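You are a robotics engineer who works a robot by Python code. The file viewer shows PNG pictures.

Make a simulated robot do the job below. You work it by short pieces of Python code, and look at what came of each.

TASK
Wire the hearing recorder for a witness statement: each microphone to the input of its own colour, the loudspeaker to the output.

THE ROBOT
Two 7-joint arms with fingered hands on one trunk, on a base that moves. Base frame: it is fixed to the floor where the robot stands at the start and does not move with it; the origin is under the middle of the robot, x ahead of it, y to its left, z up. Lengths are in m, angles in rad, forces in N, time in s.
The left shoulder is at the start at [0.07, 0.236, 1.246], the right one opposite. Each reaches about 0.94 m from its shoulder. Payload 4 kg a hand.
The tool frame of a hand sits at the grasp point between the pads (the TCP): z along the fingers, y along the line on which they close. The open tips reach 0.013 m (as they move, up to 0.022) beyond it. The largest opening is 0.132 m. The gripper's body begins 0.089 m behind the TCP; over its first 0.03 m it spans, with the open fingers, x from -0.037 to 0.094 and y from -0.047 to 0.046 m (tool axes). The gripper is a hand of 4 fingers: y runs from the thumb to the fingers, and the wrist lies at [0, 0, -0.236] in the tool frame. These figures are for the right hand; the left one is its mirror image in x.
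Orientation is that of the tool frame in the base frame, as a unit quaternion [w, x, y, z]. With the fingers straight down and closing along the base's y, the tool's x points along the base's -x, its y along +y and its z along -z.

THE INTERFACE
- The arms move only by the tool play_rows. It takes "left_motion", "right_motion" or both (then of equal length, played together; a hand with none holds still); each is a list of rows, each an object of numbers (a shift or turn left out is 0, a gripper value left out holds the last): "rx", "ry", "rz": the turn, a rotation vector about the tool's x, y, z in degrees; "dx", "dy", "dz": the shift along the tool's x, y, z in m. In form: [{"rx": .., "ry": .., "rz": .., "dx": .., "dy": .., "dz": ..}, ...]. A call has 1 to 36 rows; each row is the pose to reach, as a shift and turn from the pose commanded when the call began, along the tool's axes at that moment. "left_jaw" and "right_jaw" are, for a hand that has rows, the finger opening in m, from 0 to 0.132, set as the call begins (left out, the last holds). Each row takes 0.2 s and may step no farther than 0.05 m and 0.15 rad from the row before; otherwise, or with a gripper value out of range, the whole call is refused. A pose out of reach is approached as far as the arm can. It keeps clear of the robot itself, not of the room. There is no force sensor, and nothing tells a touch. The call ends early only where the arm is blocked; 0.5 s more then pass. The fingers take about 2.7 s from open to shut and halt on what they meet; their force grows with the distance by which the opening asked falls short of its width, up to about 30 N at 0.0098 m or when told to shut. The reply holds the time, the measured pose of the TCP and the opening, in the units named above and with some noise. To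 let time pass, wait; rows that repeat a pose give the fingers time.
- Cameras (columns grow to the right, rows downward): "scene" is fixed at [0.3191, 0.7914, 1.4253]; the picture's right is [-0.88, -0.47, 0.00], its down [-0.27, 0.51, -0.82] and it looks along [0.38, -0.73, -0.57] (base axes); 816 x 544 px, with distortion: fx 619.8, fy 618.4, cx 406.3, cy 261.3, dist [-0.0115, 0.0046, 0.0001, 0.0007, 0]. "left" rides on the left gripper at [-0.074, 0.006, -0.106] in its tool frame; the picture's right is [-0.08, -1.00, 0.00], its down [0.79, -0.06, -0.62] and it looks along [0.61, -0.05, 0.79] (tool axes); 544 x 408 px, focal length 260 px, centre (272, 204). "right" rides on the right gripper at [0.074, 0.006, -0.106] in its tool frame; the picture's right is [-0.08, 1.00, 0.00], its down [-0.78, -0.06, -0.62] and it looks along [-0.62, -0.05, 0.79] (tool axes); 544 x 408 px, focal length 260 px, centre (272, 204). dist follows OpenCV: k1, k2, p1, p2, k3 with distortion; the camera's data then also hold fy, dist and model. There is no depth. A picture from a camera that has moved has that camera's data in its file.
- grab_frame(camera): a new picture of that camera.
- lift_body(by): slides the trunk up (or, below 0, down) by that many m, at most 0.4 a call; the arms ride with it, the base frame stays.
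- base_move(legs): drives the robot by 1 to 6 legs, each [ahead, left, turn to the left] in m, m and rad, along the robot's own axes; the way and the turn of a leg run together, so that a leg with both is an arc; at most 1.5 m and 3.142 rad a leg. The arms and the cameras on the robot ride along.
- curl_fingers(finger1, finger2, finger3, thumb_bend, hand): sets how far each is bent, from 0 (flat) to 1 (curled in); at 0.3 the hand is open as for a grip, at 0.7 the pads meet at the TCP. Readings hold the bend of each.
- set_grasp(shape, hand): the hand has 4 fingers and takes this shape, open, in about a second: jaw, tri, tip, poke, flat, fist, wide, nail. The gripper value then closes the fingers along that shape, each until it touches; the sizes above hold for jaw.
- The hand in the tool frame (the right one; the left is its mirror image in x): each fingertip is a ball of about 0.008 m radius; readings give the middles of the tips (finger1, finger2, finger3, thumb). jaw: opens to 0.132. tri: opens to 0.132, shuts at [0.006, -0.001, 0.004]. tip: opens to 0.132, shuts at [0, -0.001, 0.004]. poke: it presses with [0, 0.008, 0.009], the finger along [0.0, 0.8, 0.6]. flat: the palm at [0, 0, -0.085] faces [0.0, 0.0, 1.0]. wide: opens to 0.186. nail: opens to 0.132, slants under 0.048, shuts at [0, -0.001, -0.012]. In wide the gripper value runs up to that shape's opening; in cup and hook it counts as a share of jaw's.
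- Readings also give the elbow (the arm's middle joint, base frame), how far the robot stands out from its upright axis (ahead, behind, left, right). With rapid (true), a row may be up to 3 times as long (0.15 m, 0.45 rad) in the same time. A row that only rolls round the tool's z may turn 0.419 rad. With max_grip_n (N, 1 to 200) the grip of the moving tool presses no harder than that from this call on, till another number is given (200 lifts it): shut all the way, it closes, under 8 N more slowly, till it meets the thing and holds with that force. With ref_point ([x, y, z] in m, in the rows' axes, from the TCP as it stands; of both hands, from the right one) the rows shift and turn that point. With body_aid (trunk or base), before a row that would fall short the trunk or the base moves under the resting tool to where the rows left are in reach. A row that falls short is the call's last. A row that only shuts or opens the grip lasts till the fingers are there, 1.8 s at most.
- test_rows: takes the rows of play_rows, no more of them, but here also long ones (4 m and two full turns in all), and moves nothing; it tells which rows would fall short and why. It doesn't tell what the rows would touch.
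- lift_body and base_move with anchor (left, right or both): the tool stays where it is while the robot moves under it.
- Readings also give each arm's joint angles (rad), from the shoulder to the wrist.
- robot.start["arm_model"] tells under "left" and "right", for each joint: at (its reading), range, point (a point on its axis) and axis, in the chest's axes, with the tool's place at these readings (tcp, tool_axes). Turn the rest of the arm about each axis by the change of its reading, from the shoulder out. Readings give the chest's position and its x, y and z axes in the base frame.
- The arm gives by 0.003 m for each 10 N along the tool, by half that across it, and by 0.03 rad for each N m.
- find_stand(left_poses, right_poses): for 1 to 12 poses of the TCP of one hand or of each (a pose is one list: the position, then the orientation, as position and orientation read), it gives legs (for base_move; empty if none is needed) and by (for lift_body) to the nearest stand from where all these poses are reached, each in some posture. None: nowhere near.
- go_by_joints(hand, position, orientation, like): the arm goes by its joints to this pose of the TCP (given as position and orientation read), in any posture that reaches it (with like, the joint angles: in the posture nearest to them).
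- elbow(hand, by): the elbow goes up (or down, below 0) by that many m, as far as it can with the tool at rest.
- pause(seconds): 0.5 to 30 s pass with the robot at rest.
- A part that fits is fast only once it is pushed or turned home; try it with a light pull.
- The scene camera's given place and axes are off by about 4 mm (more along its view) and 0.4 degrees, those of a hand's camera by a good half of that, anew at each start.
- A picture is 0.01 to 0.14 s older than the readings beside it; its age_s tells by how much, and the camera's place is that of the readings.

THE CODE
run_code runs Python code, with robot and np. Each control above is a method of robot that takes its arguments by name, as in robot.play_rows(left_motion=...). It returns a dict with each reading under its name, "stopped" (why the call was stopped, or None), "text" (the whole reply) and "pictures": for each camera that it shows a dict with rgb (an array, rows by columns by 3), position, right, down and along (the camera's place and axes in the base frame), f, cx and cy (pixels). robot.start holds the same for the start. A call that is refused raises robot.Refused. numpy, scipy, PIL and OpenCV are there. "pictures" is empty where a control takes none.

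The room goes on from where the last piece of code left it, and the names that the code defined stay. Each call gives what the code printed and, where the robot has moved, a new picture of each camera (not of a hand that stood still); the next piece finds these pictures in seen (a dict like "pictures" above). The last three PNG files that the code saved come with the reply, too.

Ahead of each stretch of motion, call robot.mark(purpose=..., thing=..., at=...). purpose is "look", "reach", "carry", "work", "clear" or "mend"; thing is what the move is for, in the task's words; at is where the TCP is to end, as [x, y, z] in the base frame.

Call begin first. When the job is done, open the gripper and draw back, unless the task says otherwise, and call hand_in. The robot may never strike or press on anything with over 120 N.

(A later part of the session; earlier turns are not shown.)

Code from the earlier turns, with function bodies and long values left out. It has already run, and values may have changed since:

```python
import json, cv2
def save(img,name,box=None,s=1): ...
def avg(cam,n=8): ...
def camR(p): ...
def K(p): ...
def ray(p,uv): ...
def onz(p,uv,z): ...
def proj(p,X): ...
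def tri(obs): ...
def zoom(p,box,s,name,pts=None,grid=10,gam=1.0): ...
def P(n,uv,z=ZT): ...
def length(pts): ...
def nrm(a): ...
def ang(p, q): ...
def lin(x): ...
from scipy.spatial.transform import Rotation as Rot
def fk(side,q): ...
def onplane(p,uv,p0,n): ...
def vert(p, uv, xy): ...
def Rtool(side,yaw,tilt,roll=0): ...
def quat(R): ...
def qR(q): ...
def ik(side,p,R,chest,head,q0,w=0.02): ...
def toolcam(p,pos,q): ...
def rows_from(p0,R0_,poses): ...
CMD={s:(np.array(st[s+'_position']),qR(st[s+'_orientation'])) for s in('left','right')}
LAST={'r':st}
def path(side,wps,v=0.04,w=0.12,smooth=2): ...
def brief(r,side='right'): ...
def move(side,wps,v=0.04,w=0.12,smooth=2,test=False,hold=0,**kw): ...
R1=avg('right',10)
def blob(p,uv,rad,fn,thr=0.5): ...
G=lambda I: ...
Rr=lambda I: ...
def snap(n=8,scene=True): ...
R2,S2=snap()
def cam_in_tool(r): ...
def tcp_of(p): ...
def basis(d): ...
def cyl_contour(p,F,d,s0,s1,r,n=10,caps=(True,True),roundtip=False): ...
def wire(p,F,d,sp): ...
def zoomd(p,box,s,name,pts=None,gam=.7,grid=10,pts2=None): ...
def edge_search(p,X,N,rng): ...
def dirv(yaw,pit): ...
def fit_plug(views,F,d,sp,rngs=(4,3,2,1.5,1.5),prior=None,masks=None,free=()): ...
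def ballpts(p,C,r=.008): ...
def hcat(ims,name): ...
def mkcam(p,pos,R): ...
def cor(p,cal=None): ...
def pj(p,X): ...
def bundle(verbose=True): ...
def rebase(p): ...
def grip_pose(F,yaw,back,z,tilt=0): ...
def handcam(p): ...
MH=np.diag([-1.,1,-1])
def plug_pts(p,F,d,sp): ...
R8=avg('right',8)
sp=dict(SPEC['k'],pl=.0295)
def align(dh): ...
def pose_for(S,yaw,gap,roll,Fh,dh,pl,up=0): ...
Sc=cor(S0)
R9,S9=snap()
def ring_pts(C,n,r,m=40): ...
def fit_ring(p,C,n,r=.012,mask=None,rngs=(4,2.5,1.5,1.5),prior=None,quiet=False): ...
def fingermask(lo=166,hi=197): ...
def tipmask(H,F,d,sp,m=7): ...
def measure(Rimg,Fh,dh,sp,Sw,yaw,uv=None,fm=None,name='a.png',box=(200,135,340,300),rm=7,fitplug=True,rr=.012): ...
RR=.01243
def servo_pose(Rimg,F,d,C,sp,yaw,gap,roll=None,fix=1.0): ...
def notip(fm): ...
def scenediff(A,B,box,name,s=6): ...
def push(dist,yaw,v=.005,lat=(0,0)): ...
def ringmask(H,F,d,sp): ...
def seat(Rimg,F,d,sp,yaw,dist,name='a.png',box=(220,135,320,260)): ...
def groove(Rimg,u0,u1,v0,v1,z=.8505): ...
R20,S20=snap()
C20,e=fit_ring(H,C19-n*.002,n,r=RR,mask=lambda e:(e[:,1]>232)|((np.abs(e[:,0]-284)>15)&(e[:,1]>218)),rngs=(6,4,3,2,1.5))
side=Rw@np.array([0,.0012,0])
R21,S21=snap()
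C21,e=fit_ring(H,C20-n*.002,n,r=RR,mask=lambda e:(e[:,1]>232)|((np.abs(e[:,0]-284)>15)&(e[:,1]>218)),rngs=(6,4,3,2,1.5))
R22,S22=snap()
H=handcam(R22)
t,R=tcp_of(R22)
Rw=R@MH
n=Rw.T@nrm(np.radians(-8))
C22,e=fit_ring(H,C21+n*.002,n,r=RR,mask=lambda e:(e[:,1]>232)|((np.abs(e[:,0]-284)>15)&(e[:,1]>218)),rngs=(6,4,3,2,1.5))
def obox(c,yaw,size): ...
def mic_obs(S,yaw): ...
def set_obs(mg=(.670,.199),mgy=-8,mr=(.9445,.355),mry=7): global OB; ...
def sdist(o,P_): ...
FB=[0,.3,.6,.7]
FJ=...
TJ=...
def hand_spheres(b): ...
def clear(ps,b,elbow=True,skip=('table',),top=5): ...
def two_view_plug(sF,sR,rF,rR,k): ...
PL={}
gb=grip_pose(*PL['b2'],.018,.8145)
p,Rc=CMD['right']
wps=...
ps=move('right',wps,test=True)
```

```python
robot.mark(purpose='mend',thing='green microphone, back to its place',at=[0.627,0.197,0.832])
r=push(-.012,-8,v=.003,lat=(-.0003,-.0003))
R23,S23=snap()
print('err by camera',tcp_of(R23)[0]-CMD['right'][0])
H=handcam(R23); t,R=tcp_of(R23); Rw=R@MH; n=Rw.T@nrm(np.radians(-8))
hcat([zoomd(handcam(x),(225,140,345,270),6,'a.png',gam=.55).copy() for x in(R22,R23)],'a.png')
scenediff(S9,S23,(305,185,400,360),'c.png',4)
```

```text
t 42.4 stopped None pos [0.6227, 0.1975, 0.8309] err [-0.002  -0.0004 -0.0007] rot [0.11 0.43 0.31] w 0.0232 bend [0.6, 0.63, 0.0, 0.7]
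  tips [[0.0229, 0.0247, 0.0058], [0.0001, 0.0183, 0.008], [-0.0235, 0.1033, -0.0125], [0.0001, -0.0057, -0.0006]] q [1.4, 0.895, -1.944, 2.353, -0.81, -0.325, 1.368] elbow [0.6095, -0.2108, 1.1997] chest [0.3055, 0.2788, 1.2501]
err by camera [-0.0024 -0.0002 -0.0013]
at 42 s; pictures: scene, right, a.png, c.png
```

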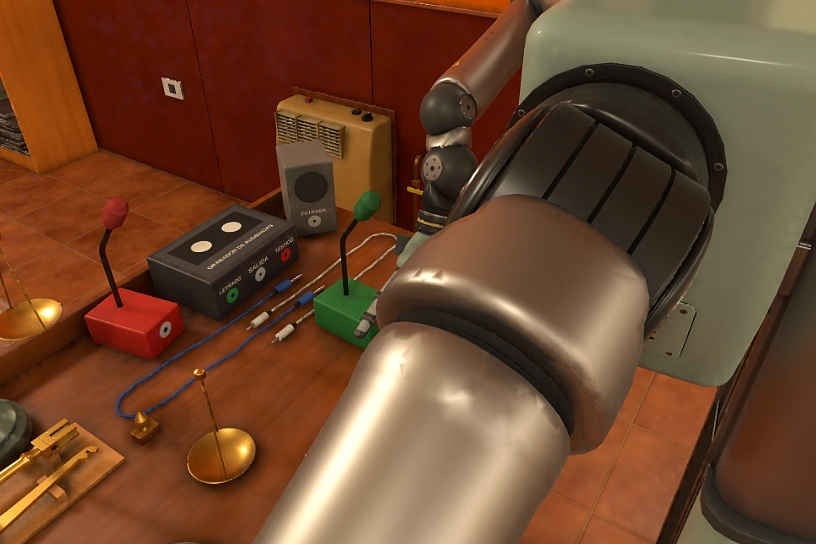

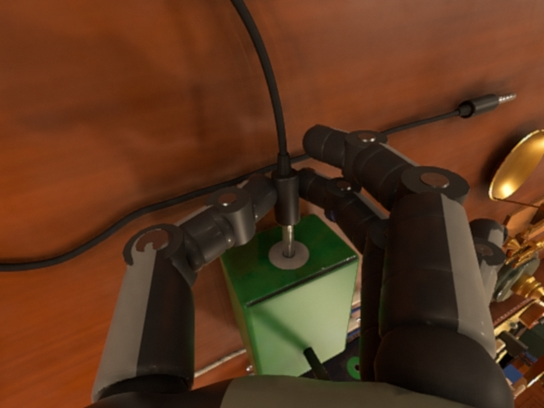

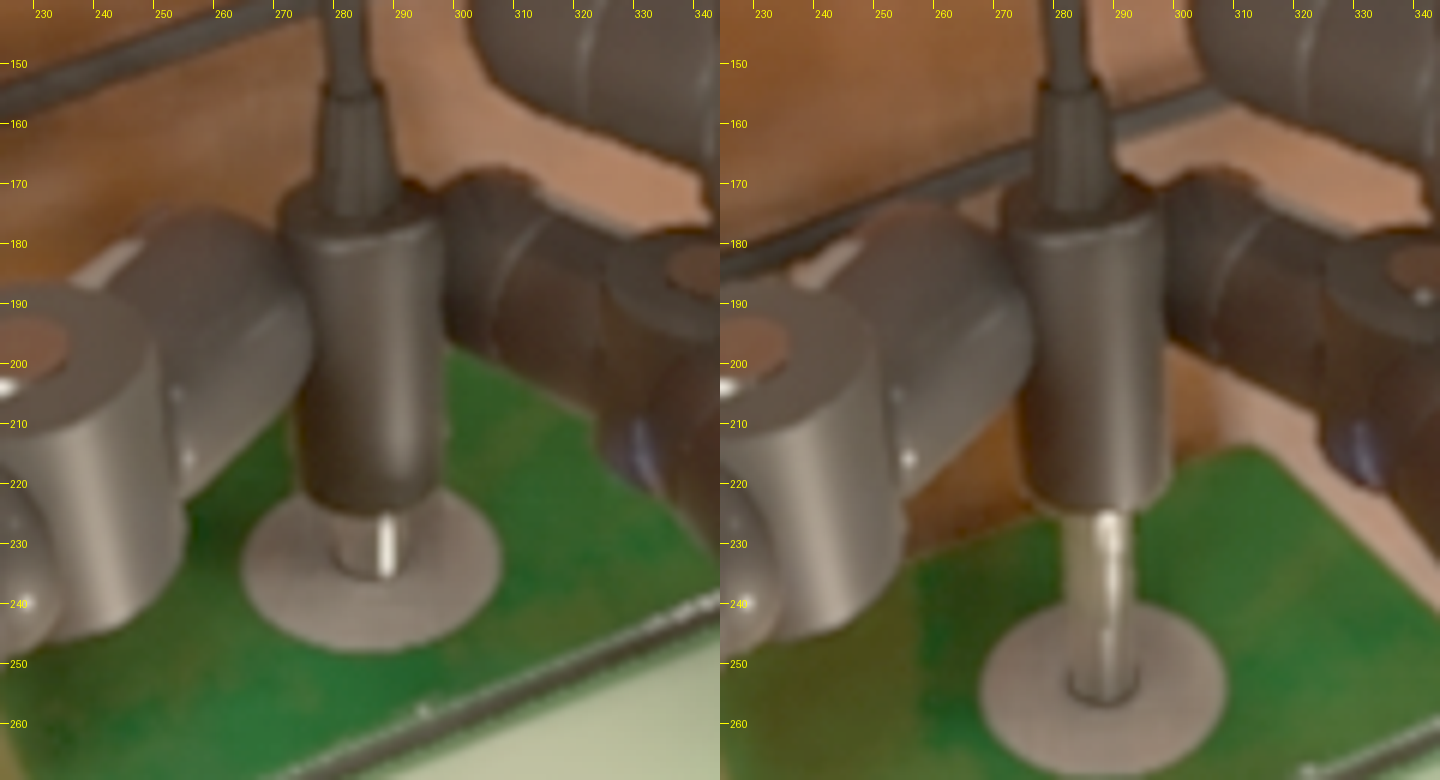

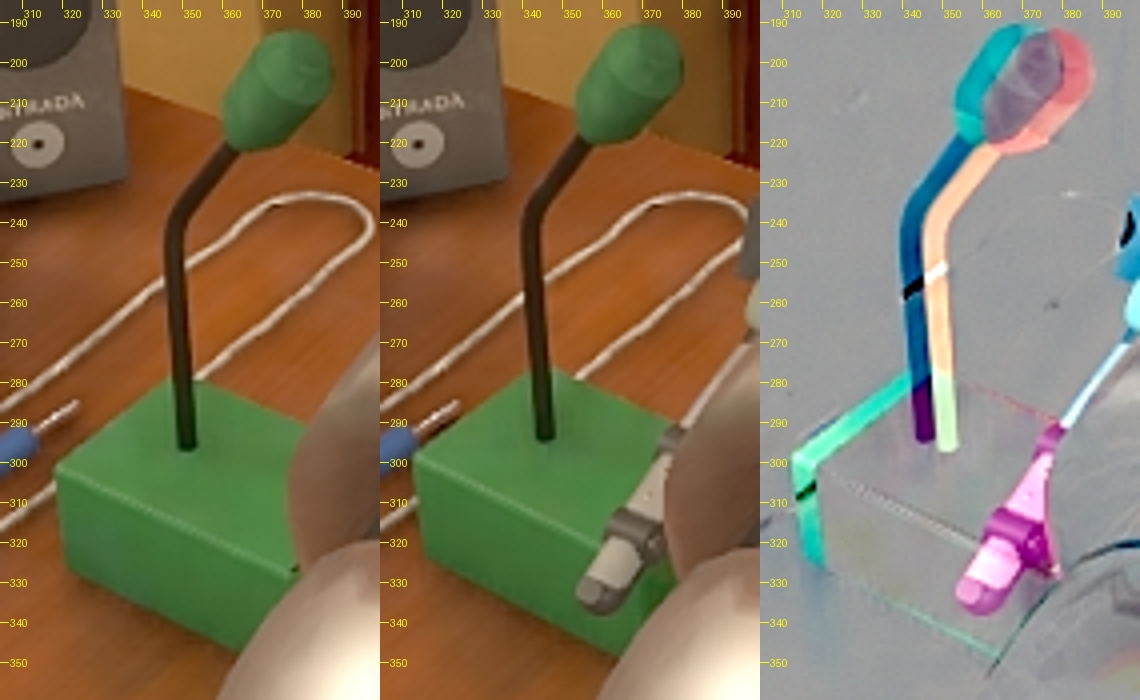

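```python
def shift(A,B,box):
    a=A['rgb'][box[1]:box[3],box[0]:box[2]].astype(np.float32); b=B['rgb'].astype(np.float32); m=12
    bb=b[box[1]-m:box[3]+m,box[0]-m:box[2]+m]; s=8
    a=cv2.resize(a,None,fx=s,fy=s,interpolation=cv2.INTER_CUBIC); bb=cv2.resize(bb,None,fx=s,fy=s,interpolation=cv2.INTER_CUBIC)
    k=cv2.minMaxLoc(cv2.matchTemplate(bb,a,cv2.TM_CCOEFF_NORMED)); return np.array(k[3])/s-m,round(k[1],3)
for nme,box,uv,z in(('neck',(345,286,358,302),(351.3,296),.851),('corner',(316,303,326,331),(321.5,326.5),.8005),('head',(358,192,388,223),(374,206),1.02)):
    s_,c=shift(S9,S23,box); print(nme,s_,c,onz(Sc,np.array(uv)+s_,z)-onz(Sc,uv,z))
F5,d5,_,E=fit_plug([H],onz(H,(286,216.7),-.003),dirv(0,.04),sp,rngs=(2,1.5,1.5),masks=[lambda e:(e[:,1]<227)&~((e[:,1]>176)&(e[:,1]<203))],prior=lambda F,d:np.array([(F[2]+.003)/.001,(d[2]-.045)/.02]))
_,_,C23,off=measure(R23,F5,d5,sp,np.array([.670,.199,.829]),-8,rr=RR,fitplug=False,box=(215,140,365,310))
print(groove(R23,250,350,301,256))
```

```text
neck [-5.625 -2.25 ] 0.982 [ 0.0103 -0.0008  0.    ]
corner [-4.5   3.25] 0.859 [0.0018 0.0094 0.    ]
head [-7.125 -1.625] 0.982 [0.0103 0.0006 0.    ]
F [ 0.0181  0.0077 -0.0011] yaw 1.18 pitch 2.66 rms 0.3 {}
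predicted C [ 0.0472  0.0066 -0.0016]
ring [ 0.0473  0.007  -0.0011] rms 0.06 n 35
socket-tip (fwd,left,up) mm [-0.39 -0.63 -1.77]  plug yaw,pitch vs socket [ 1.47 -0.2 ] socket world [0.6701 0.1991 0.8296] tip world [0.6705 0.1997 0.8314]
(np.float64(-8.217167931468483), np.float64(0.6679966108315782))
at 42 s; pictures: a.png
```

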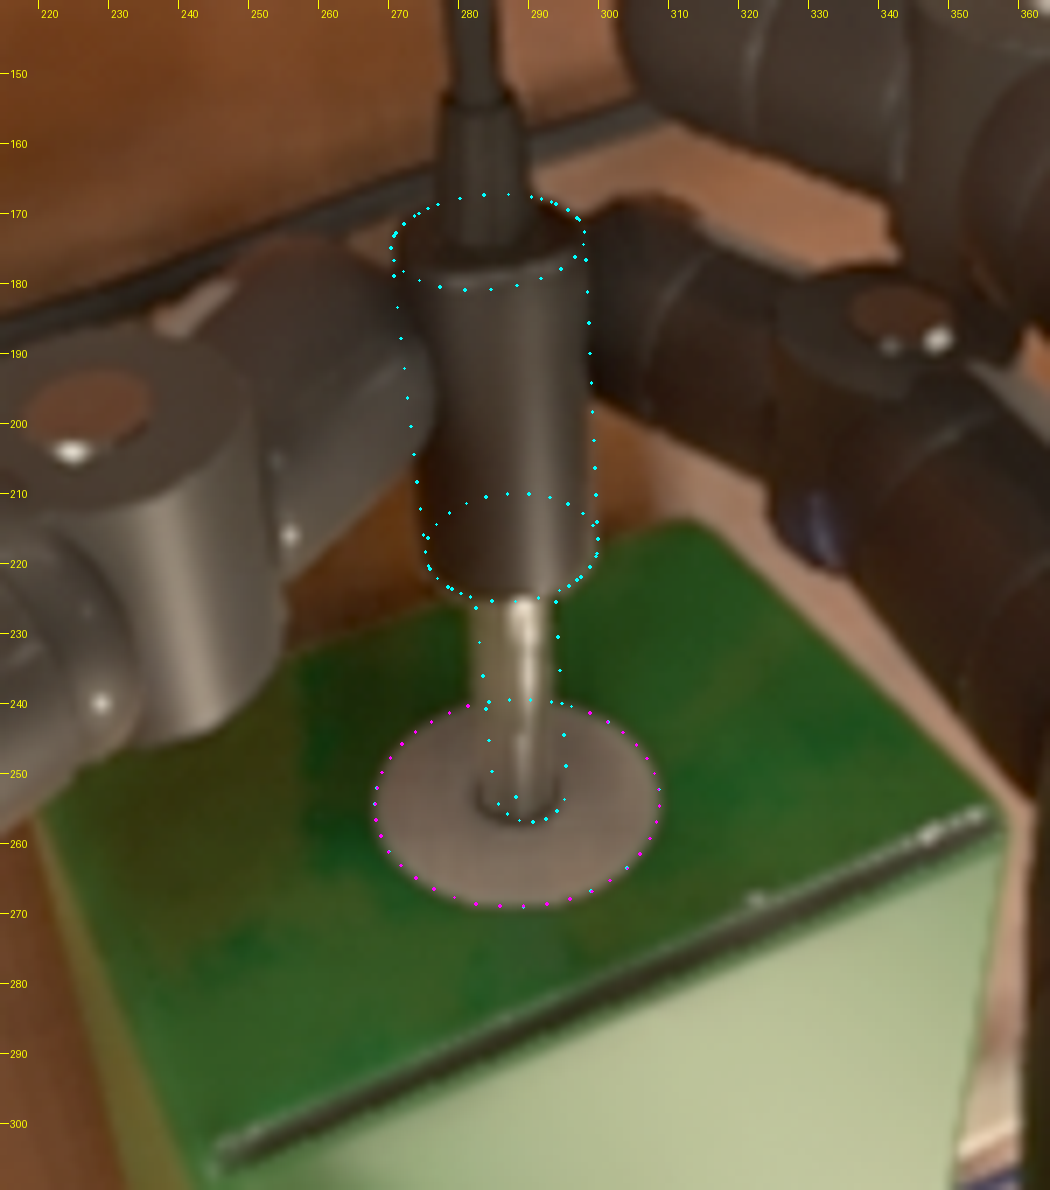

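```python
robot.mark(purpose='work',thing='black plug home in the green microphone',at=[0.651,0.193,0.831])
def ringat(Rimg,C0,yaw,uc,rngs=(6,4,3,2,1.5)):
    H=handcam(Rimg); t,R=tcp_of(Rimg); Rw=R@MH; n=Rw.T@nrm(np.radians(yaw)); v0=proj(H,C0)[1]
    C,e=fit_ring(H,C0,n,r=RR,mask=lambda e:(e[:,1]>v0+3)|((np.abs(e[:,0]-uc)>15)&(e[:,1]>v0-12)),rngs=rngs)
    print('   world',t+Rw@C,'err',t-CMD['right'][0]); return C
r=push(.010,-8,v=.004); R24=avg('right',6); C24=ringat(R24,C23-n*.009,-8,287)
r=push(.009,-8,v=.004); R25,S25=snap(); C25=ringat(R25,C24-n*.007,-8,287)
hcat([zoomd(handcam(x),(245,140,325,280),6,'a.png',gam=.55).copy() for x in(R23,R24,R25)],'a.png')
scenediff(S23,S25,(305,185,400,360),'c.png',4)
```

```text
t 43.5 stopped None pos [0.6312, 0.1959, 0.8294] err [-0.0034 -0.0006 -0.0022] rot [0.1  0.45 0.2 ] w 0.0232 bend [0.6, 0.63, 0.0, 0.7]
  tips [[0.0229, 0.0247, 0.0058], [0.0001, 0.0183, 0.008], [-0.0235, 0.1033, -0.0125], [0.0001, -0.0057, -0.0006]] q [1.403, 0.892, -1.953, 2.323, -0.798, -0.304, 1.346] elbow [0.6119, -0.2109, 1.2029] chest [0.3044, 0.2802, 1.2527]
ring [ 0.0393  0.0071 -0.0014] rms 0.06 n 29
   world [0.6708 0.1988 0.8286] err [-0.0037 -0.0004 -0.0025]
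t 44.6 stopped None pos [0.6393, 0.1957, 0.8313] err [-0.0042  0.0005 -0.0003] rot [0.13 0.74 0.49] w 0.0232 bend [0.6, 0.63, 0.0, 0.7]
  tips [[0.0229, 0.0247, 0.0058], [0.0001, 0.0183, 0.008], [-0.0235, 0.1033, -0.0125], [0.0001, -0.0057, -0.0006]] q [1.408, 0.888, -1.944, 2.302, -0.803, -0.279, 1.339] elbow [0.6089, -0.2054, 1.202] chest [0.3039, 0.2802, 1.2528]
ring [ 0.0319  0.0064 -0.0021] rms 0.06 n 30
   world [0.6708 0.1989 0.8291] err [-0.0051  0.0004 -0.0015]
at 45 s; pictures: scene, right, a.png, c.png
```

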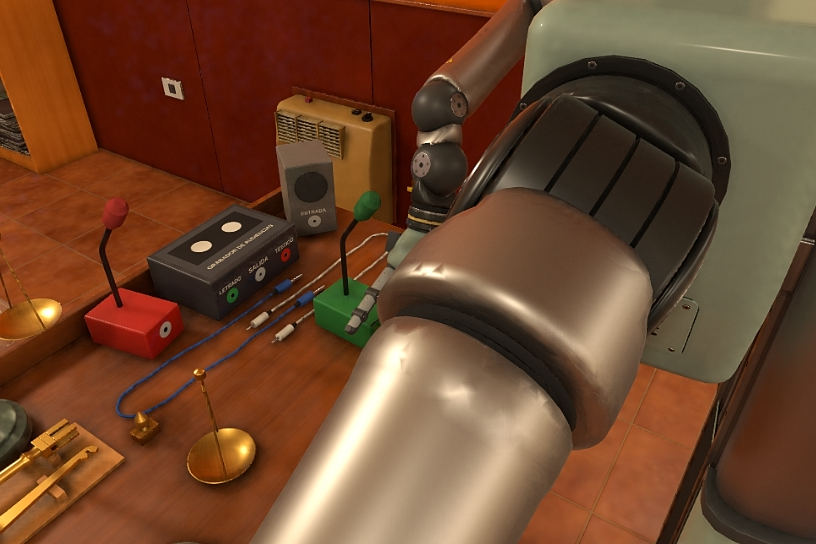

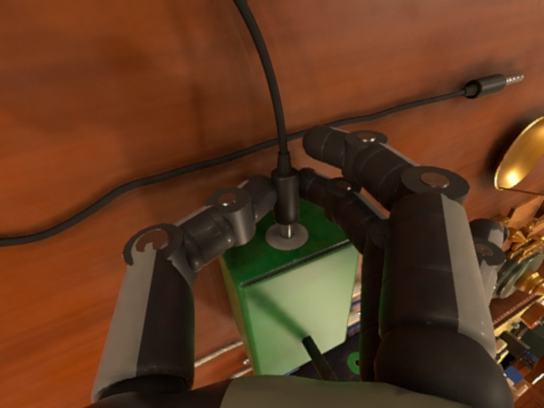

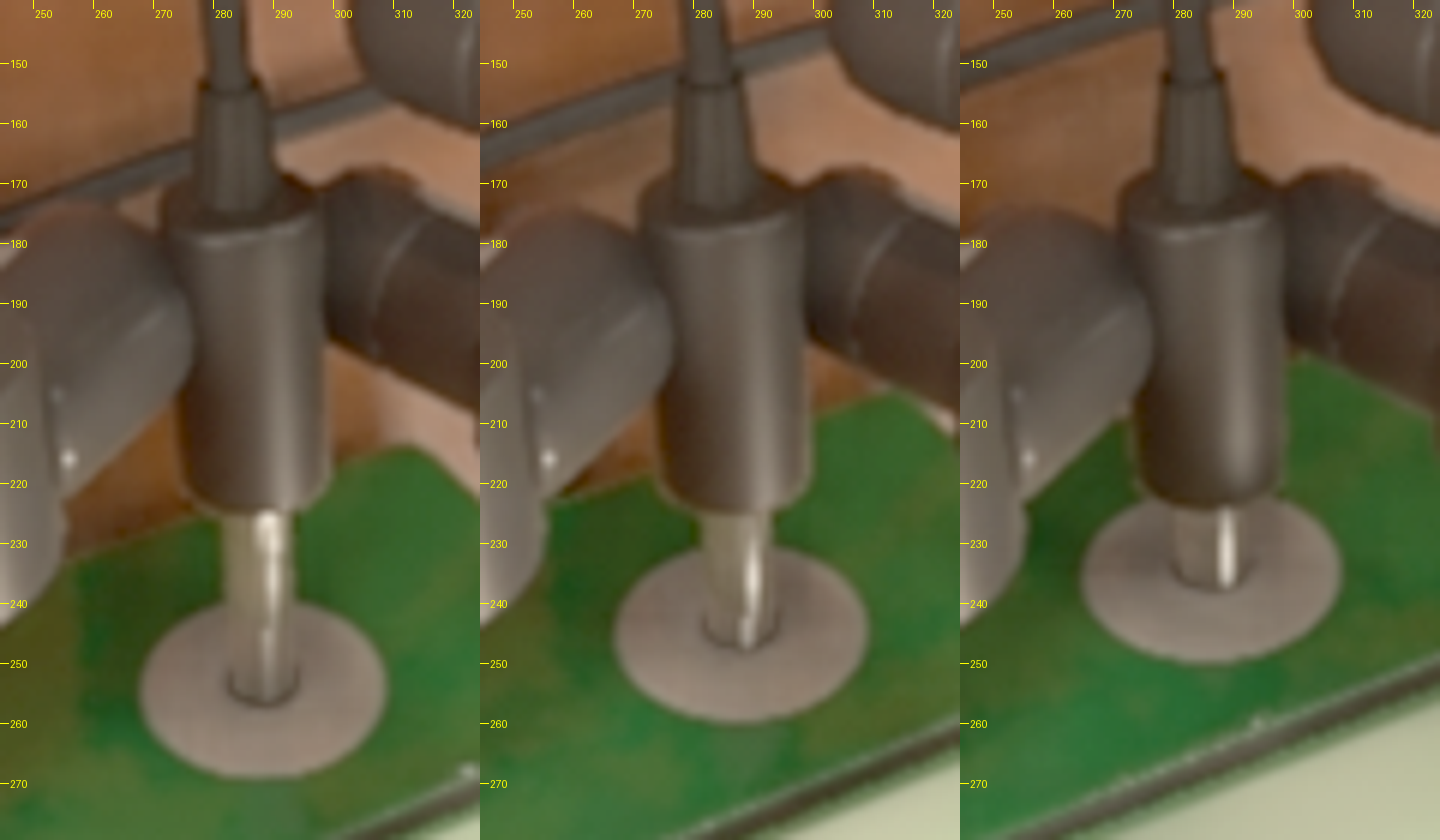

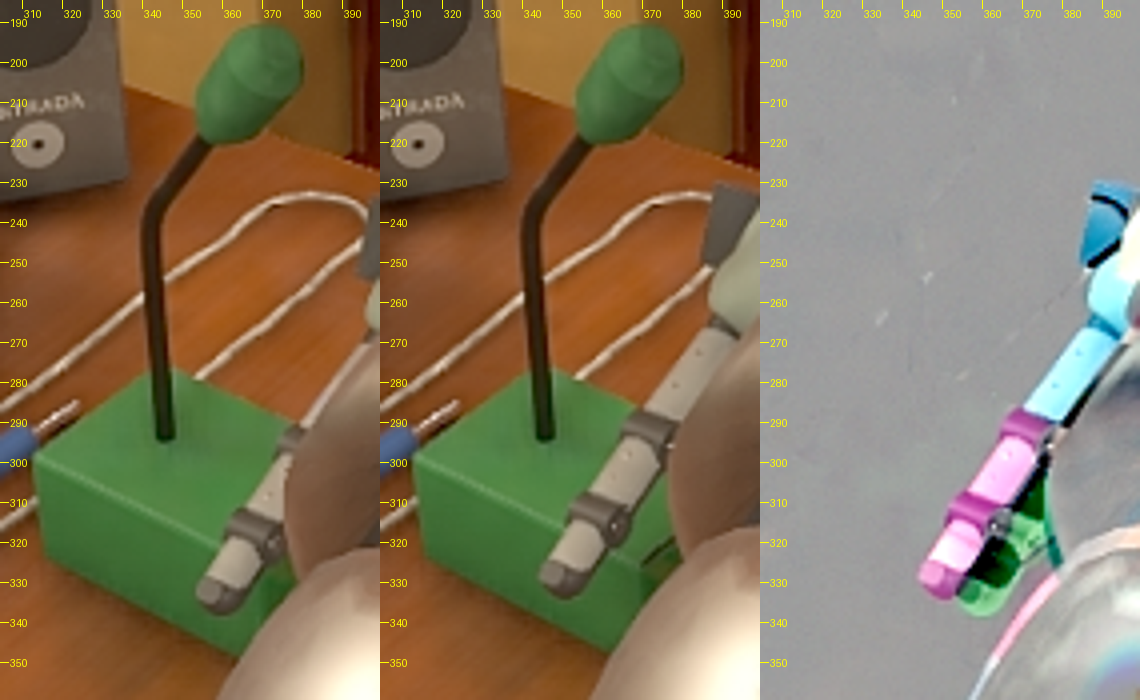

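```python
r=push(.005,-8,v=.003); R26,S26=snap(); C26=ringat(R26,C25-n*.003,-8,287)
hcat([zoomd(handcam(x),(245,140,325,280),6,'a.png',gam=.55).copy() for x in(R25,R26)],'a.png')
print(shift(S25,S26,(339,284,352,300)))
scenediff(S25,S26,(305,185,400,360),'c.png',4)
```

```text
t 45.7 stopped None pos [0.6416, 0.1961, 0.8308] err [-0.0068  0.0016 -0.0008] rot [0.13 0.85 0.52] w 0.0232 bend [0.6, 0.63, 0.0, 0.7]
  tips [[0.0229, 0.0247, 0.0058], [0.0001, 0.0183, 0.008], [-0.0235, 0.1033, -0.0125], [0.0001, -0.0057, -0.0006]] q [1.41, 0.885, -1.941, 2.288, -0.805, -0.265, 1.335] elbow [0.6131, -0.2064, 1.2033] chest [0.3033, 0.2794, 1.2543]
ring [ 0.0308  0.0067 -0.0023] rms 0.08 n 30
   world [0.6743 0.1991 0.8286] err [-0.0056  0.0008 -0.0018]
(array([-1.25, -0.5 ]), 0.981)
at 46 s; pictures: scene, right, a.png, c.png
```

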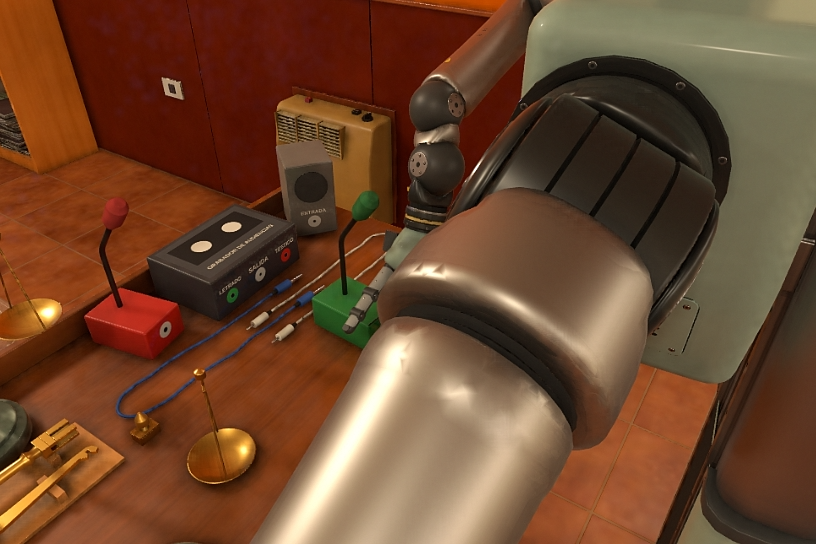

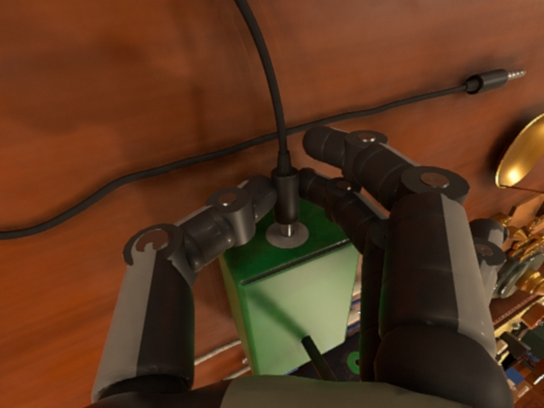

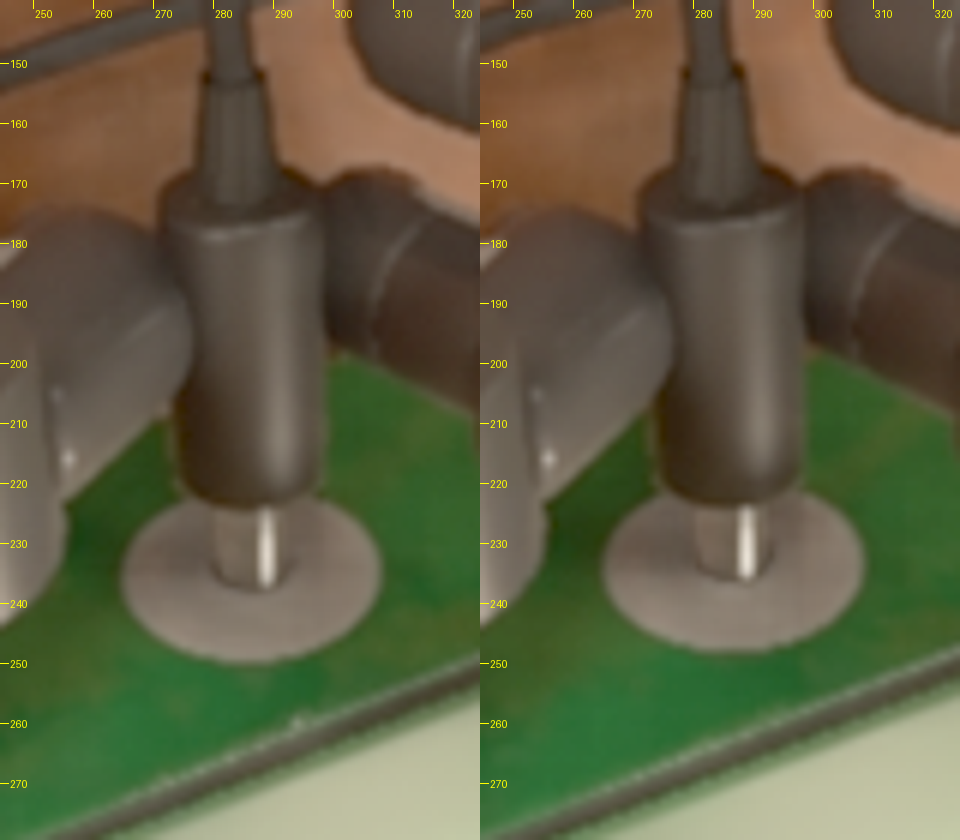

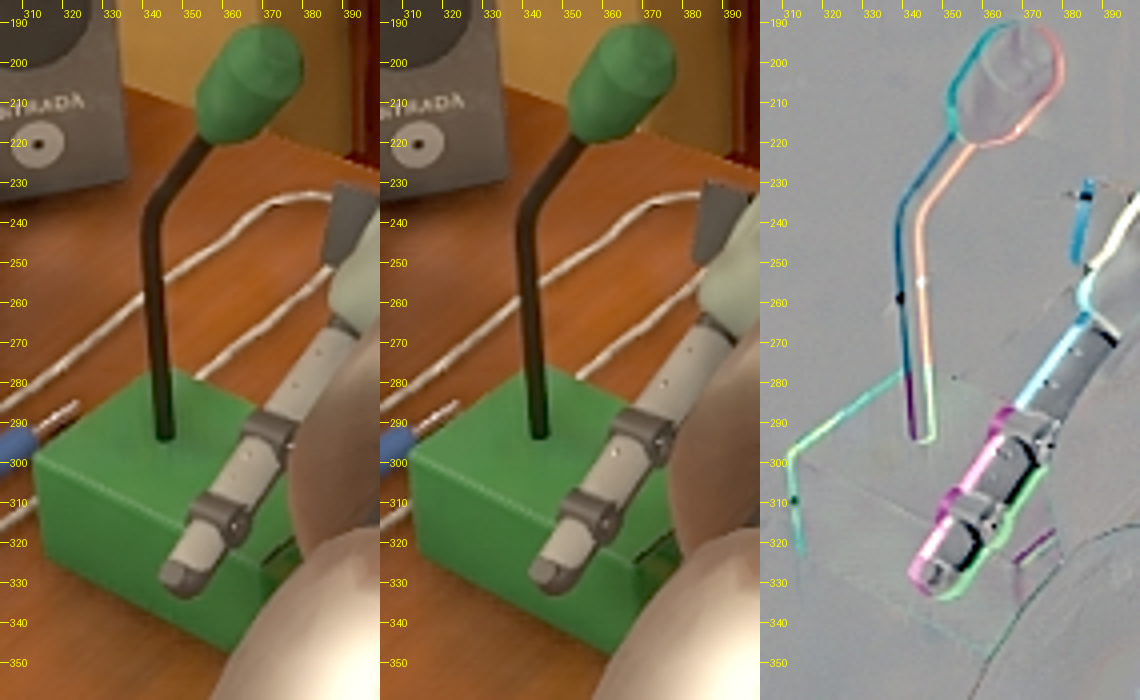

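```python
H8=cor(R8); H2=cor(R2)
print('other pan',onz(H2,(224,355),.82),'round base',onz(H2,(257,318),.83),tri([(H2,(256,340)),(H8,(256,368))]))
OB['rbase2']=('cap',np.array([.63,.63,.80]),np.array([.63,.63,.81]),.075)
lp=seen['left'] if 'left' in seen else None
r=LAST['r']; CMD['left']=(np.array(r['left_position']),qR(r['left_orientation'])); print(CMD['left'][0],r['left_joint angles'])
SM=np.array([.6728,.1988,.829]); set_obs(mg=SM[:2],mgy=-8)
OB['base2']=('cap',np.array([.63,.63,.80]),np.array([.63,.63,.81]),.075); OB['pan3']=('cap',np.array([.70,.80,.80]),np.array([.70,.80,.97]),.05)
dm=nrm(np.radians(-8)); back=SM+dm*.1085
Lpre=back+dm*(.027+.009); Lpre[2]=.836
RL=Rtool('left',-98,0,-20); print(Lpre,RL)
wl=[((.44,.72,.72),Rtool('left',195,0,0)),((.49,.68,.88),Rtool('left',225,12,0)),((.58,.56,.95),Rtool('left',245,22,-12)),((.66,.40,.96),Rtool('left',258,18,-18)),((.79,.28,.93),Rtool('left',262,8,-20)),(Lpre+[.004,.012,.05],RL),(Lpre,RL)]
ps=move('left',wl,test=True,v=.045)
def clearL(ps,b,top=6):
    Sp,nm=hand_spheres(b); best={}; q=np.array(LAST['r']['left_joint angles']); ch=np.array(LAST['r']['chest position']); ML=np.diag([1.,1,-1])
    Sr,_=hand_spheres([.6,.63,0,.7]); pr,Rr_=CMD['right']; Pr=pr+Sr[:,:3]@(Rr_@MH).T
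    for i,(p,R) in enumerate(ps):
        P_=p+Sp[:,:3]@(R@ML).T; rr=Sp[:,3]; names=list(nm)
        q,e,pts=ik('left',p,R,ch,0,q); w=p-R[:,2]*.236
        if i%3==0 or i==len(ps)-1: print(i,p.round(2),q.round(2),round(e,3),pts[3].round(2))
        P_=np.r_[P_,[w+(pts[3]-w)*s for s in np.linspace(.1,1,8)]]; rr=np.r_[rr,[.05]*8]; names+=['fore']*8
        D={k:sdist(o,P_)-rr for k,o in OB.items()}; D['righthand']=(np.linalg.norm(P_[:,None]-Pr[None],axis=-1)-Sr[:,3]).min(1)-rr
        for k,dd in D.items():
            j=dd.argmin()
            if k not in best or dd[j]<best[k][0]: best[k]=(round(float(dd[j]),4),names[j],i)
    print(len(ps),sorted(best.items(),key=lambda kv:kv[1][0])[:top])
OB['table']=obox((.835,.40,.775),-5.9,(.58,.98,.05))
clearL(ps,[.7]*4,10)
```

```text
other pan [0.7464 0.7465 0.82  ] round base [0.66   0.6233 0.83  ] (array([0.6655, 0.6468, 0.8469]), [np.float64(0.00058732183977029), np.float64(0.0005873218397704316)])
[0.4016 0.7    0.5525] [0.398, 1.25, -1.967, 1.749, -0.021, -0.471, -3.007]
[0.8159 0.1787 0.836 ] [[-0.1392 -0.9305 -0.3387]
 [-0.9903  0.1308  0.0476]
 [ 0.      0.342  -0.9397]]
25 left hand would fall short: row 12, 18, 19, 20, 21, 22, 23, 24, 25 (row 12: joint 5 at its end (1 is at the shoulder); short by 0.041 m and 0.105 rad; the last pose is in reach with the trunk moved by -0.25 m; with body_aid the robot looks for a place from which the rows are in reach)
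left fingertips at the last pose, as now bent (base frame): [[0.748, 0.212, 0.857], [0.745, 0.189, 0.857], [0.742, 0.166, 0.857], [0.885, 0.169, 0.807]]
0 [0.41 0.7  0.57] [ 0.31  1.32 -1.81  1.81 -0.08 -0.48 -3.  ] 0.0 [0.4  0.84 1.14]
3 [0.44 0.72 0.7 ] [-0.07  1.67 -1.24  2.18 -0.3  -0.48 -2.73] 0.0 [0.38 0.86 1.26]
6 [0.47 0.7  0.81] [ 0.08  1.89 -1.05  2.39 -0.68 -0.25 -2.14] 0.0 [0.38 0.85 1.34]
9 [0.51 0.65 0.9 ] [-0.02  1.98 -0.55  2.47 -0.93  0.13 -1.53] 0.0 [0.4  0.84 1.38]
12 [0.58 0.56 0.95] [-0.61  2.14  0.28  2.37 -0.9   0.47 -0.88] 0.0 [0.51 0.8  1.4 ]
15 [0.64 0.44 0.96] [-0.95  2.43  0.73  2.22 -0.79  0.54 -0.37] 0.0 [0.61 0.73 1.4 ]
18 [0.73 0.34 0.94] [-1.15  2.57  0.98  2.   -0.84  0.51 -0.23] 0.401 [0.66 0.68 1.36]
21 [0.8  0.24 0.91] [-1.15  2.57  0.94  1.98 -0.62  0.35 -0.16] 1.392 [0.66 0.68 1.36]
24 [0.82 0.18 0.84] [-1.15  2.57  0.83  2.04 -0.46  0.2  -0.17] 2.18 [0.66 0.68 1.36]
25 [('gbase', (0.0077, 'f3', 24)), ('table', (0.0208, 'th', 24)), ('gneck', (0.024, 'f3', 22)), ('gneck2', (0.024, 'f3', 22)), ('rec', (0.0246, 'th', 24)), ('stem', (0.0348, 'th', 14)), ('ghead', (0.0464, 'f3', 21)), ('base2', (0.0483, 'f1', 10)), ('pan3', (0.0619, 'cam', 10)), ('righthand', (0.063, 'f3', 18))]
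at 46 s; pictures: scene
```

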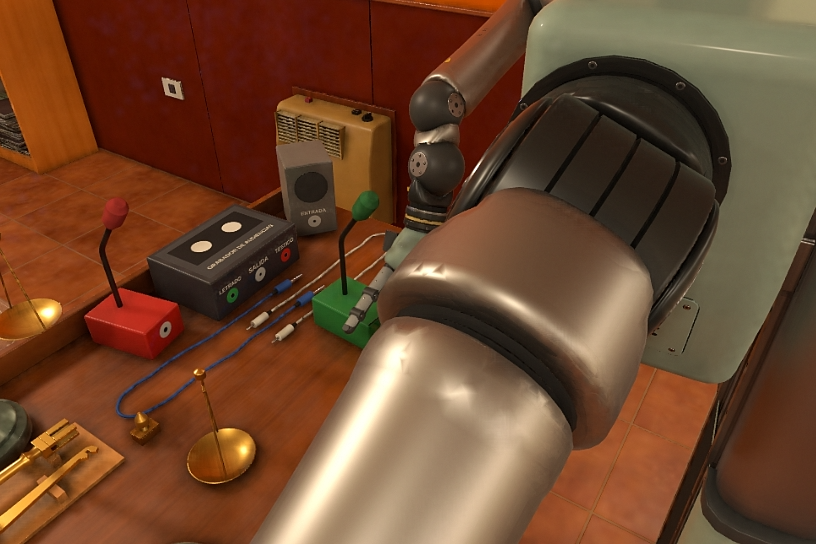

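```python
OB['base2']=('cap',np.array([.662,.635,.80]),np.array([.662,.635,.81]),.075); OB['pan3']=('cap',np.array([.746,.746,.80]),np.array([.746,.746,.95]),.05)
import itertools,time
def ltest(wl,v=.048,w=.14):
    ps=path('left',wl,v,w); 
    if len(ps)>36: return ps,'too long %d'%len(ps)
    return ps,robot.test_rows(left_motion=rows_from(*CMD['left'],ps))['text'].split('\n')[0][:230]
cands={}
for i,(t1,t2,y1,y2,x2) in enumerate(itertools.product((25,45),(50,65),(.60,),(.48,.40),(.48,))):
    wl=[((.44,y1,.68),Rtool('left',235,t1,0)),((x2,y2,.87),Rtool('left',270,t2,0)),((.60,.39,.92),Rtool('left',275,t2-10,0)),((.72,.32,.93),Rtool('left',268,28,-8)),((.81,.25,.91),Rtool('left',262,8,-18)),(Lpre+[.004,.008,.04],RL),(Lpre,RL)]
    t0=time.time(); ps,txt=ltest(wl); cands[i]=(wl,ps); print(i,t1,t2,y1,y2,len(ps),txt,round(time.time()-t0,1))
for lean in(-20,-10):
  for tl in (0,15):
    q,e,pts=ik('left',Lpre,Rtool('left',-98,tl,lean),np.array(LAST['r']['chest position']),0,np.array([1.5,.3,-2,1.5,-1,0,-.4])); print(lean,tl,q.round(2),round(e,3),pts[3].round(2))
```

```text
0 25 50 0.6 0.48 26 left hand would fall short: row 15, 16, 17, 18, 19, 25, 26 (row 15: joint 4 at its end (1 is at the shoulder); short by 0.035 m and 0.052 rad; the last pose is in reach with the trunk moved by -0.25 m; with body_aid the robot look 0.7
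1 25 50 0.6 0.4 26 left hand would fall short: row 14, 15, 16, 17, 18, 25, 26 (row 14: joint 4 at its end (1 is at the shoulder); short by 0.02 m and 0.052 rad; the last pose is in reach with the trunk moved by -0.25 m; with body_aid the robot looks 0.6
2 25 65 0.6 0.48 28 left hand would fall short: row 27, 28 (row 27: joint 2 at its end (1 is at the shoulder); short by 0.008 m and 0.017 rad; the last pose is in reach with the trunk moved by -0.25 m; with body_aid the robot looks for a place from w 0.4
3 25 65 0.6 0.4 27 left hand would fall short: row 26, 27 (row 26: joint 2 at its end (1 is at the shoulder); short by 0.008 m and 0.017 rad; the last pose is in reach with the trunk moved by -0.25 m; with body_aid the robot looks for a place from w 0.3
4 45 50 0.6 0.48 27 left hand would fall short: row 16, 17, 18, 19, 20, 26, 27 (row 16: joint 4 at its end (1 is at the shoulder); short by 0.044 m and 0.052 rad; the last pose is in reach with the trunk moved by -0.25 m; with body_aid the robot look 0.7
5 45 50 0.6 0.4 27 left hand would fall short: row 15, 16, 17, 18, 19, 26, 27 (row 15: joint 4 at its end (1 is at the shoulder); short by 0.005 m and 0.017 rad; the last pose is in reach with the trunk moved by -0.25 m; with body_aid the robot look 0.5
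6 45 65 0.6 0.48 28 left hand would fall short: row 27, 28 (row 27: joint 2 at its end (1 is at the shoulder); short by 0.008 m and 0.017 rad; the last pose is in reach with the trunk moved by -0.25 m; with body_aid the robot looks for a place from w 0.4
7 45 65 0.6 0.4 28 left hand would fall short: row 27, 28 (row 27: joint 2 at its end (1 is at the shoulder); short by 0.008 m and 0.017 rad; the last pose is in reach with the trunk moved by -0.25 m; with body_aid the robot looks for a place from w 0.4
-20 0 [ 1.67 -0.4  -2.49  0.86 -0.86  0.96 -0.26] 0.109 [0.68 0.36 1.26]
-20 15 [ 1.56 -0.2  -2.18  0.86 -1.01  0.8  -0.46] 0.001 [0.7  0.42 1.23]
-10 0 [ 1.61 -0.32 -2.17  0.92 -1.16  0.55 -0.42] 0.001 [0.69 0.38 1.25]
-10 15 [ 1.54 -0.04 -1.96  1.13 -1.05  0.41 -0.44] 0.0 [0.71 0.47 1.23]
at 46 s; pictures: scene
```

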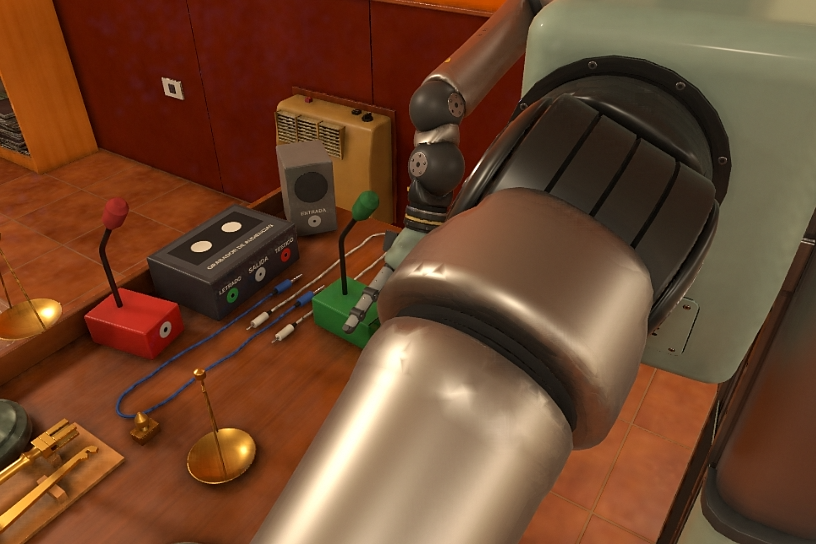

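```python
ML=np.diag([1.,1,-1])
def lgap(p,R):
    Sp,nm=hand_spheres([.7]*4); P_=p+Sp[:,:3]@(R@ML).T; dd=sdist(OB['gbase'],P_)-Sp[:,3]
    return [round(min(d_ for d_,k in zip(dd,nm) if k==f)*1e3,1) for f in('f1','f2','f3')]
for yw in(-98,-94,-90,-86):
    RL=Rtool('left',yw,15,-12); print(yw,lgap(np.array([.818,.175,.838]),RL))
RL=Rtool('left',-92,15,-12); Lpre=np.array([.820,.174,.838])
wl=[((.43,.60,.68),Rtool('left',235,25,0)),((.465,.45,.885),Rtool('left',270,65,0)),((.60,.38,.95),Rtool('left',275,55,0)),((.72,.30,.965),Rtool('left',270,32,-6)),((.805,.245,.93),Rtool('left',268,18,-12)),(Lpre+[.005,.010,.04],RL),(Lpre,RL)]
ps,txt=ltest(wl+[(Lpre+[-.035,.005,0],RL)]); print(txt)
ps,txt=ltest(wl); print(txt,lgap(Lpre,RL)); clearL(ps,[.7]*4,10); clearL(ps[:13],[.3]*4,3)
```

```text
-98 [np.float64(4.1), np.float64(6.7), np.float64(10.5)]
-94 [np.float64(2.5), np.float64(6.5), np.float64(11.6)]
-90 [np.float64(0.9), np.float64(6.4), np.float64(12.8)]
-86 [np.float64(-0.6), np.float64(6.3), np.float64(14.0)]
left hand would fall short: row 18 (row 18: joint 4 at its end (1 is at the shoulder); short by 0.022 m and 0.035 rad; another posture of the arm reaches the last pose; with body_aid the robot looks for a place from which the rows
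left hand would fall short: row 18 (row 18: joint 4 at its end (1 is at the shoulder); short by 0.022 m and 0.035 rad; another posture of the arm reaches the last pose; with body_aid the robot looks for a place from which the rows [np.float64(3.5), np.float64(8.4), np.float64(14.0)]
0 [0.4  0.69 0.56] [ 0.32  1.27 -1.83  1.77 -0.11 -0.47 -2.94] 0.0 [0.4  0.84 1.13]
3 [0.41 0.65 0.61] [ 0.18  1.35 -1.45  1.91 -0.49 -0.38 -2.48] 0.0 [0.39 0.85 1.15]
6 [0.43 0.61 0.66] [ 0.12  1.4  -1.25  2.01 -0.69 -0.21 -2.02] 0.0 [0.39 0.85 1.17]
9 [0.44 0.56 0.74] [ 0.07  1.52 -1.14  2.14 -0.64  0.09 -1.71] 0.0 [0.39 0.86 1.21]
12 [0.46 0.49 0.83] [ 0.04  1.66 -1.17  2.28 -0.35  0.38 -1.45] 0.0 [0.38 0.86 1.26]
15 [0.51 0.43 0.91] [ 0.09  1.69 -1.12  2.45 -0.19  0.35 -1.11] 0.0 [0.38 0.86 1.27]
18 [0.62 0.36 0.95] [ 0.58  1.29 -0.91  2.47 -0.78  0.06 -0.54] 0.0 [0.45 0.84 1.17]
21 [0.74 0.29 0.96] [ 1.62  0.66 -1.71  2.01 -0.97  0.21 -0.16] 0.0 [0.66 0.7  1.27]
24 [0.82 0.21 0.9 ] [ 1.67  0.08 -1.96  1.31 -1.01  0.48 -0.26] 0.0 [0.72 0.51 1.28]
26 [0.82 0.17 0.84] [ 1.54 -0.05 -1.96  1.1  -1.03  0.44 -0.34] 0.0 [0.71 0.47 1.23]
27 [('gbase', (0.0035, 'f1', 26)), ('table', (0.0206, 'f1', 26)), ('gneck', (0.0245, 'f3', 24)), ('gneck2', (0.0245, 'f3', 24)), ('rec', (0.0267, 'th', 26)), ('stem', (0.0374, 'cam', 20)), ('ghead', (0.041, 'f3', 23)), ('righthand', (0.0597, 'f2', 21)), ('base2', (0.0689, 'palm', 9)), ('pan2', (0.0854, 'fore', 23))]
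0 [0.4  0.69 0.56] [ 0.32  1.27 -1.83  1.77 -0.11 -0.47 -2.94] 0.0 [0.4  0.84 1.13]
3 [0.41 0.65 0.61] [ 0.18  1.35 -1.45  1.91 -0.49 -0.38 -2.48] 0.0 [0.39 0.85 1.15]
6 [0.43 0.61 0.66] [ 0.12  1.4  -1.25  2.01 -0.69 -0.21 -2.02] 0.0 [0.39 0.85 1.17]
9 [0.44 0.56 0.74] [ 0.07  1.52 -1.14  2.14 -0.64  0.09 -1.71] 0.0 [0.39 0.86 1.21]
12 [0.46 0.49 0.83] [ 0.04  1.66 -1.17  2.28 -0.35  0.38 -1.45] 0.0 [0.38 0.86 1.26]
13 [('table', (0.0219, 'th', 11)), ('base2', (0.0689, 'palm', 9)), ('pan', (0.1464, 'th', 12))]
at 46 s; pictures: scene
```

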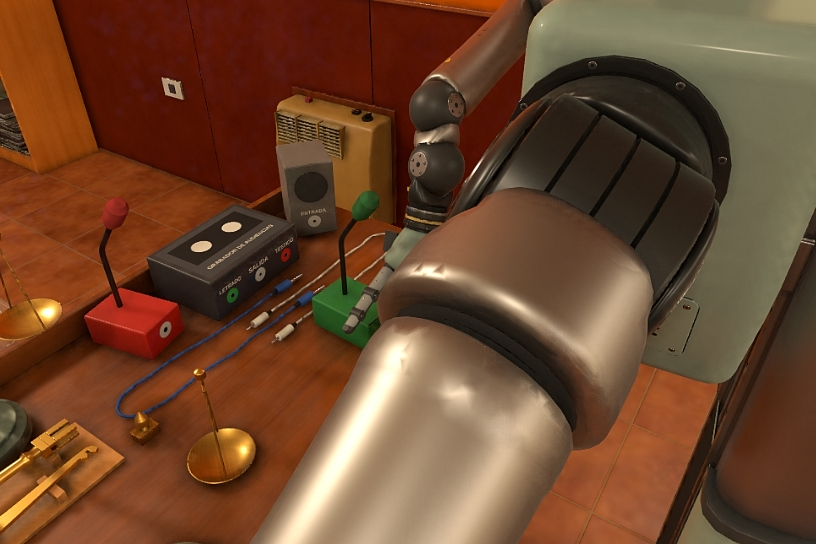

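```python
RL=Rtool('left',-106,15,-12); Lpre=np.array([.819,.176,.838]); print(lgap(Lpre,RL))
for mid,t2 in(((.61,.36,.925),58),((.62,.37,.93),50),((.62,.39,.92),60)):
    wl=[((.43,.60,.68),Rtool('left',235,25,0)),((.465,.44,.88),Rtool('left',270,65,0)),(mid,Rtool('left',278,t2,0)),((.72,.295,.96),Rtool('left',268,32,-6)),((.805,.245,.93),Rtool('left',260,18,-12)),(Lpre+[.005,.010,.04],RL),(Lpre,RL)]
    ps,txt=ltest(wl+[(Lpre+[-.035,.005,0],RL)]); print(mid,txt)
    if txt.startswith('every'): break
ps,txt=ltest(wl); clearL(ps,[.7]*4,10); clearL(ps[:14],[.4]*4,3)
```

```text
[np.float64(8.5), np.float64(8.2), np.float64(9.2)]
(0.61, 0.36, 0.925) every row is in reach
0 [0.4  0.69 0.56] [ 0.32  1.27 -1.83  1.77 -0.12 -0.47 -2.94] 0.0 [0.4  0.84 1.13]
3 [0.41 0.65 0.61] [ 0.17  1.35 -1.44  1.92 -0.5  -0.38 -2.46] 0.0 [0.39 0.85 1.15]
6 [0.43 0.61 0.66] [ 0.12  1.4  -1.24  2.02 -0.69 -0.2  -2.  ] 0.0 [0.39 0.85 1.17]
9 [0.44 0.55 0.74] [ 0.07  1.53 -1.14  2.15 -0.62  0.11 -1.68] 0.0 [0.39 0.86 1.21]
12 [0.46 0.48 0.83] [ 0.03  1.64 -1.17  2.3  -0.32  0.38 -1.41] 0.0 [0.38 0.86 1.25]
15 [0.53 0.41 0.9 ] [ 0.1   1.59 -1.08  2.44 -0.22  0.27 -1.07] 0.0 [0.39 0.86 1.24]
18 [0.64 0.34 0.93] [ 0.59  1.19 -0.95  2.41 -0.79 -0.02 -0.55] 0.0 [0.47 0.83 1.14]
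21 [0.73 0.29 0.95] [ 1.6   0.66 -1.71  2.   -0.97  0.22 -0.21] 0.0 [0.66 0.7  1.26]
24 [0.82 0.21 0.9 ] [ 1.7   0.02 -2.02  1.24 -1.03  0.59 -0.47] 0.0 [0.72 0.49 1.29]
26 [0.82 0.18 0.84] [ 1.56 -0.15 -2.06  0.99 -1.05  0.58 -0.59] 0.0 [0.71 0.44 1.24]
27 [('gbase', (0.0082, 'f2', 26)), ('table', (0.0206, 'f1', 26)), ('gneck', (0.0251, 'f3', 25)), ('gneck2', (0.0254, 'f3', 24)), ('rec', (0.0262, 'th', 26)), ('stem', (0.0315, 'cam', 20)), ('ghead', (0.0422, 'f3', 23)), ('righthand', (0.0509, 'f1', 20)), ('base2', (0.0691, 'palm', 9)), ('pan2', (0.0845, 'fore', 23))]
0 [0.4  0.69 0.56] [ 0.32  1.27 -1.83  1.77 -0.12 -0.47 -2.94] 0.0 [0.4  0.84 1.13]
3 [0.41 0.65 0.61] [ 0.17  1.35 -1.44  1.92 -0.5  -0.38 -2.46] 0.0 [0.39 0.85 1.15]
6 [0.43 0.61 0.66] [ 0.12  1.4  -1.24  2.02 -0.69 -0.2  -2.  ] 0.0 [0.39 0.85 1.17]
9 [0.44 0.55 0.74] [ 0.07  1.53 -1.14  2.15 -0.62  0.11 -1.68] 0.0 [0.39 0.86 1.21]
12 [0.46 0.48 0.83] [ 0.03  1.64 -1.17  2.3  -0.32  0.38 -1.41] 0.0 [0.38 0.86 1.25]
13 [0.46 0.45 0.86] [ 0.01  1.66 -1.2   2.35 -0.19  0.43 -1.33] 0.0 [0.38 0.86 1.26]
14 [('table', (0.0353, 'th', 11)), ('base2', (0.0691, 'palm', 9)), ('pan3', (0.1597, 'wrist', 9))]
at 46 s; pictures: scene
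```

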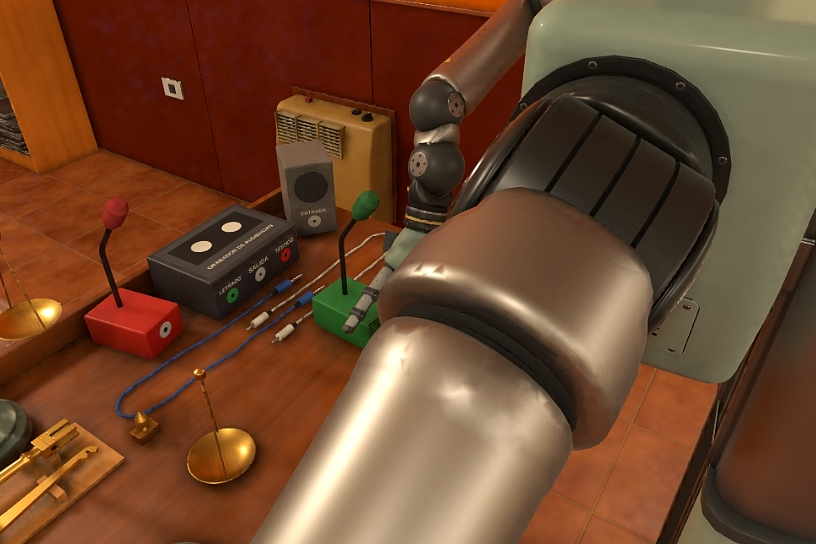

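```python
def move2(psL,psR,**kw):
    n=max(len(psL),len(psR)); psL=psL+[psL[-1]]*(n-len(psL)); psR=psR+[psR[-1]]*(n-len(psR))
    r=robot.play_rows(left_motion=rows_from(*CMD['left'],psL),right_motion=rows_from(*CMD['right'],psR),**kw)
    CMD['left']=psL[-1]; CMD['right']=psR[-1]; LAST['r']=r; brief(r,'left'); brief(r,'right')
    if r['stopped']: print(r['text'])
    return r
robot.mark(purpose='reach',thing='green microphone base, to hold it',at=[float(x) for x in Lpre])
psL=path('left',wl[:-1],.048,.14); p,Rc=CMD['right']
psR=path('right',[(p-dm*.004,Rc)],.002)
r=move2(psL,psR,left_jaw=0.002)
L1=avg('left',6); R27,S27=snap(); C27=ringat(R27,C26,-8,287)
zoom(L1,(0,0,544,408),2,'a.png',grid=40,gam=.7)
```

```text
t 52.2 stopped None pos [0.8244, 0.1855, 0.8787] err [ 0.0004 -0.0005  0.0007] rot [-0.31  0.05 -0.13] w 0.0003 bend [0.78, 0.67, 0.78, 0.76]
  tips [[-0.0228, -0.0099, -0.0013], [-0.0008, 0.0102, 0.0072], [0.0228, -0.0099, -0.0022], [0.0006, 0.002, -0.0026]] q [1.604, -0.077, -1.923, 1.063, -1.185, 0.524, -0.637] elbow [0.715, 0.4588, 1.253] chest [0.3071, 0.2769, 1.254]
t 52.2 stopped None pos [0.6416, 0.1938, 0.8303] err [-0.0029 -0.0013 -0.0013] rot [0.01 0.68 0.25] w 0.0224 bend [0.6, 0.63, 0.0, 0.7]
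  tips [[0.0229, 0.0247, 0.0058], [-0.0002, 0.0188, 0.0065], [-0.0235, 0.1033, -0.0125], [-0.0012, -0.0052, -0.0008]] q [1.408, 0.888, -1.946, 2.299, -0.801, -0.281, 1.337] elbow [0.6102, -0.2084, 1.2025] chest [0.3071, 0.2769, 1.254]
ring [ 0.0309  0.0079 -0.0026] rms 0.08 n 30
   world [0.6729 0.1992 0.8288] err [-0.0033 -0.0006 -0.002 ]
at 58 s; pictures: scene, left, a.png
```

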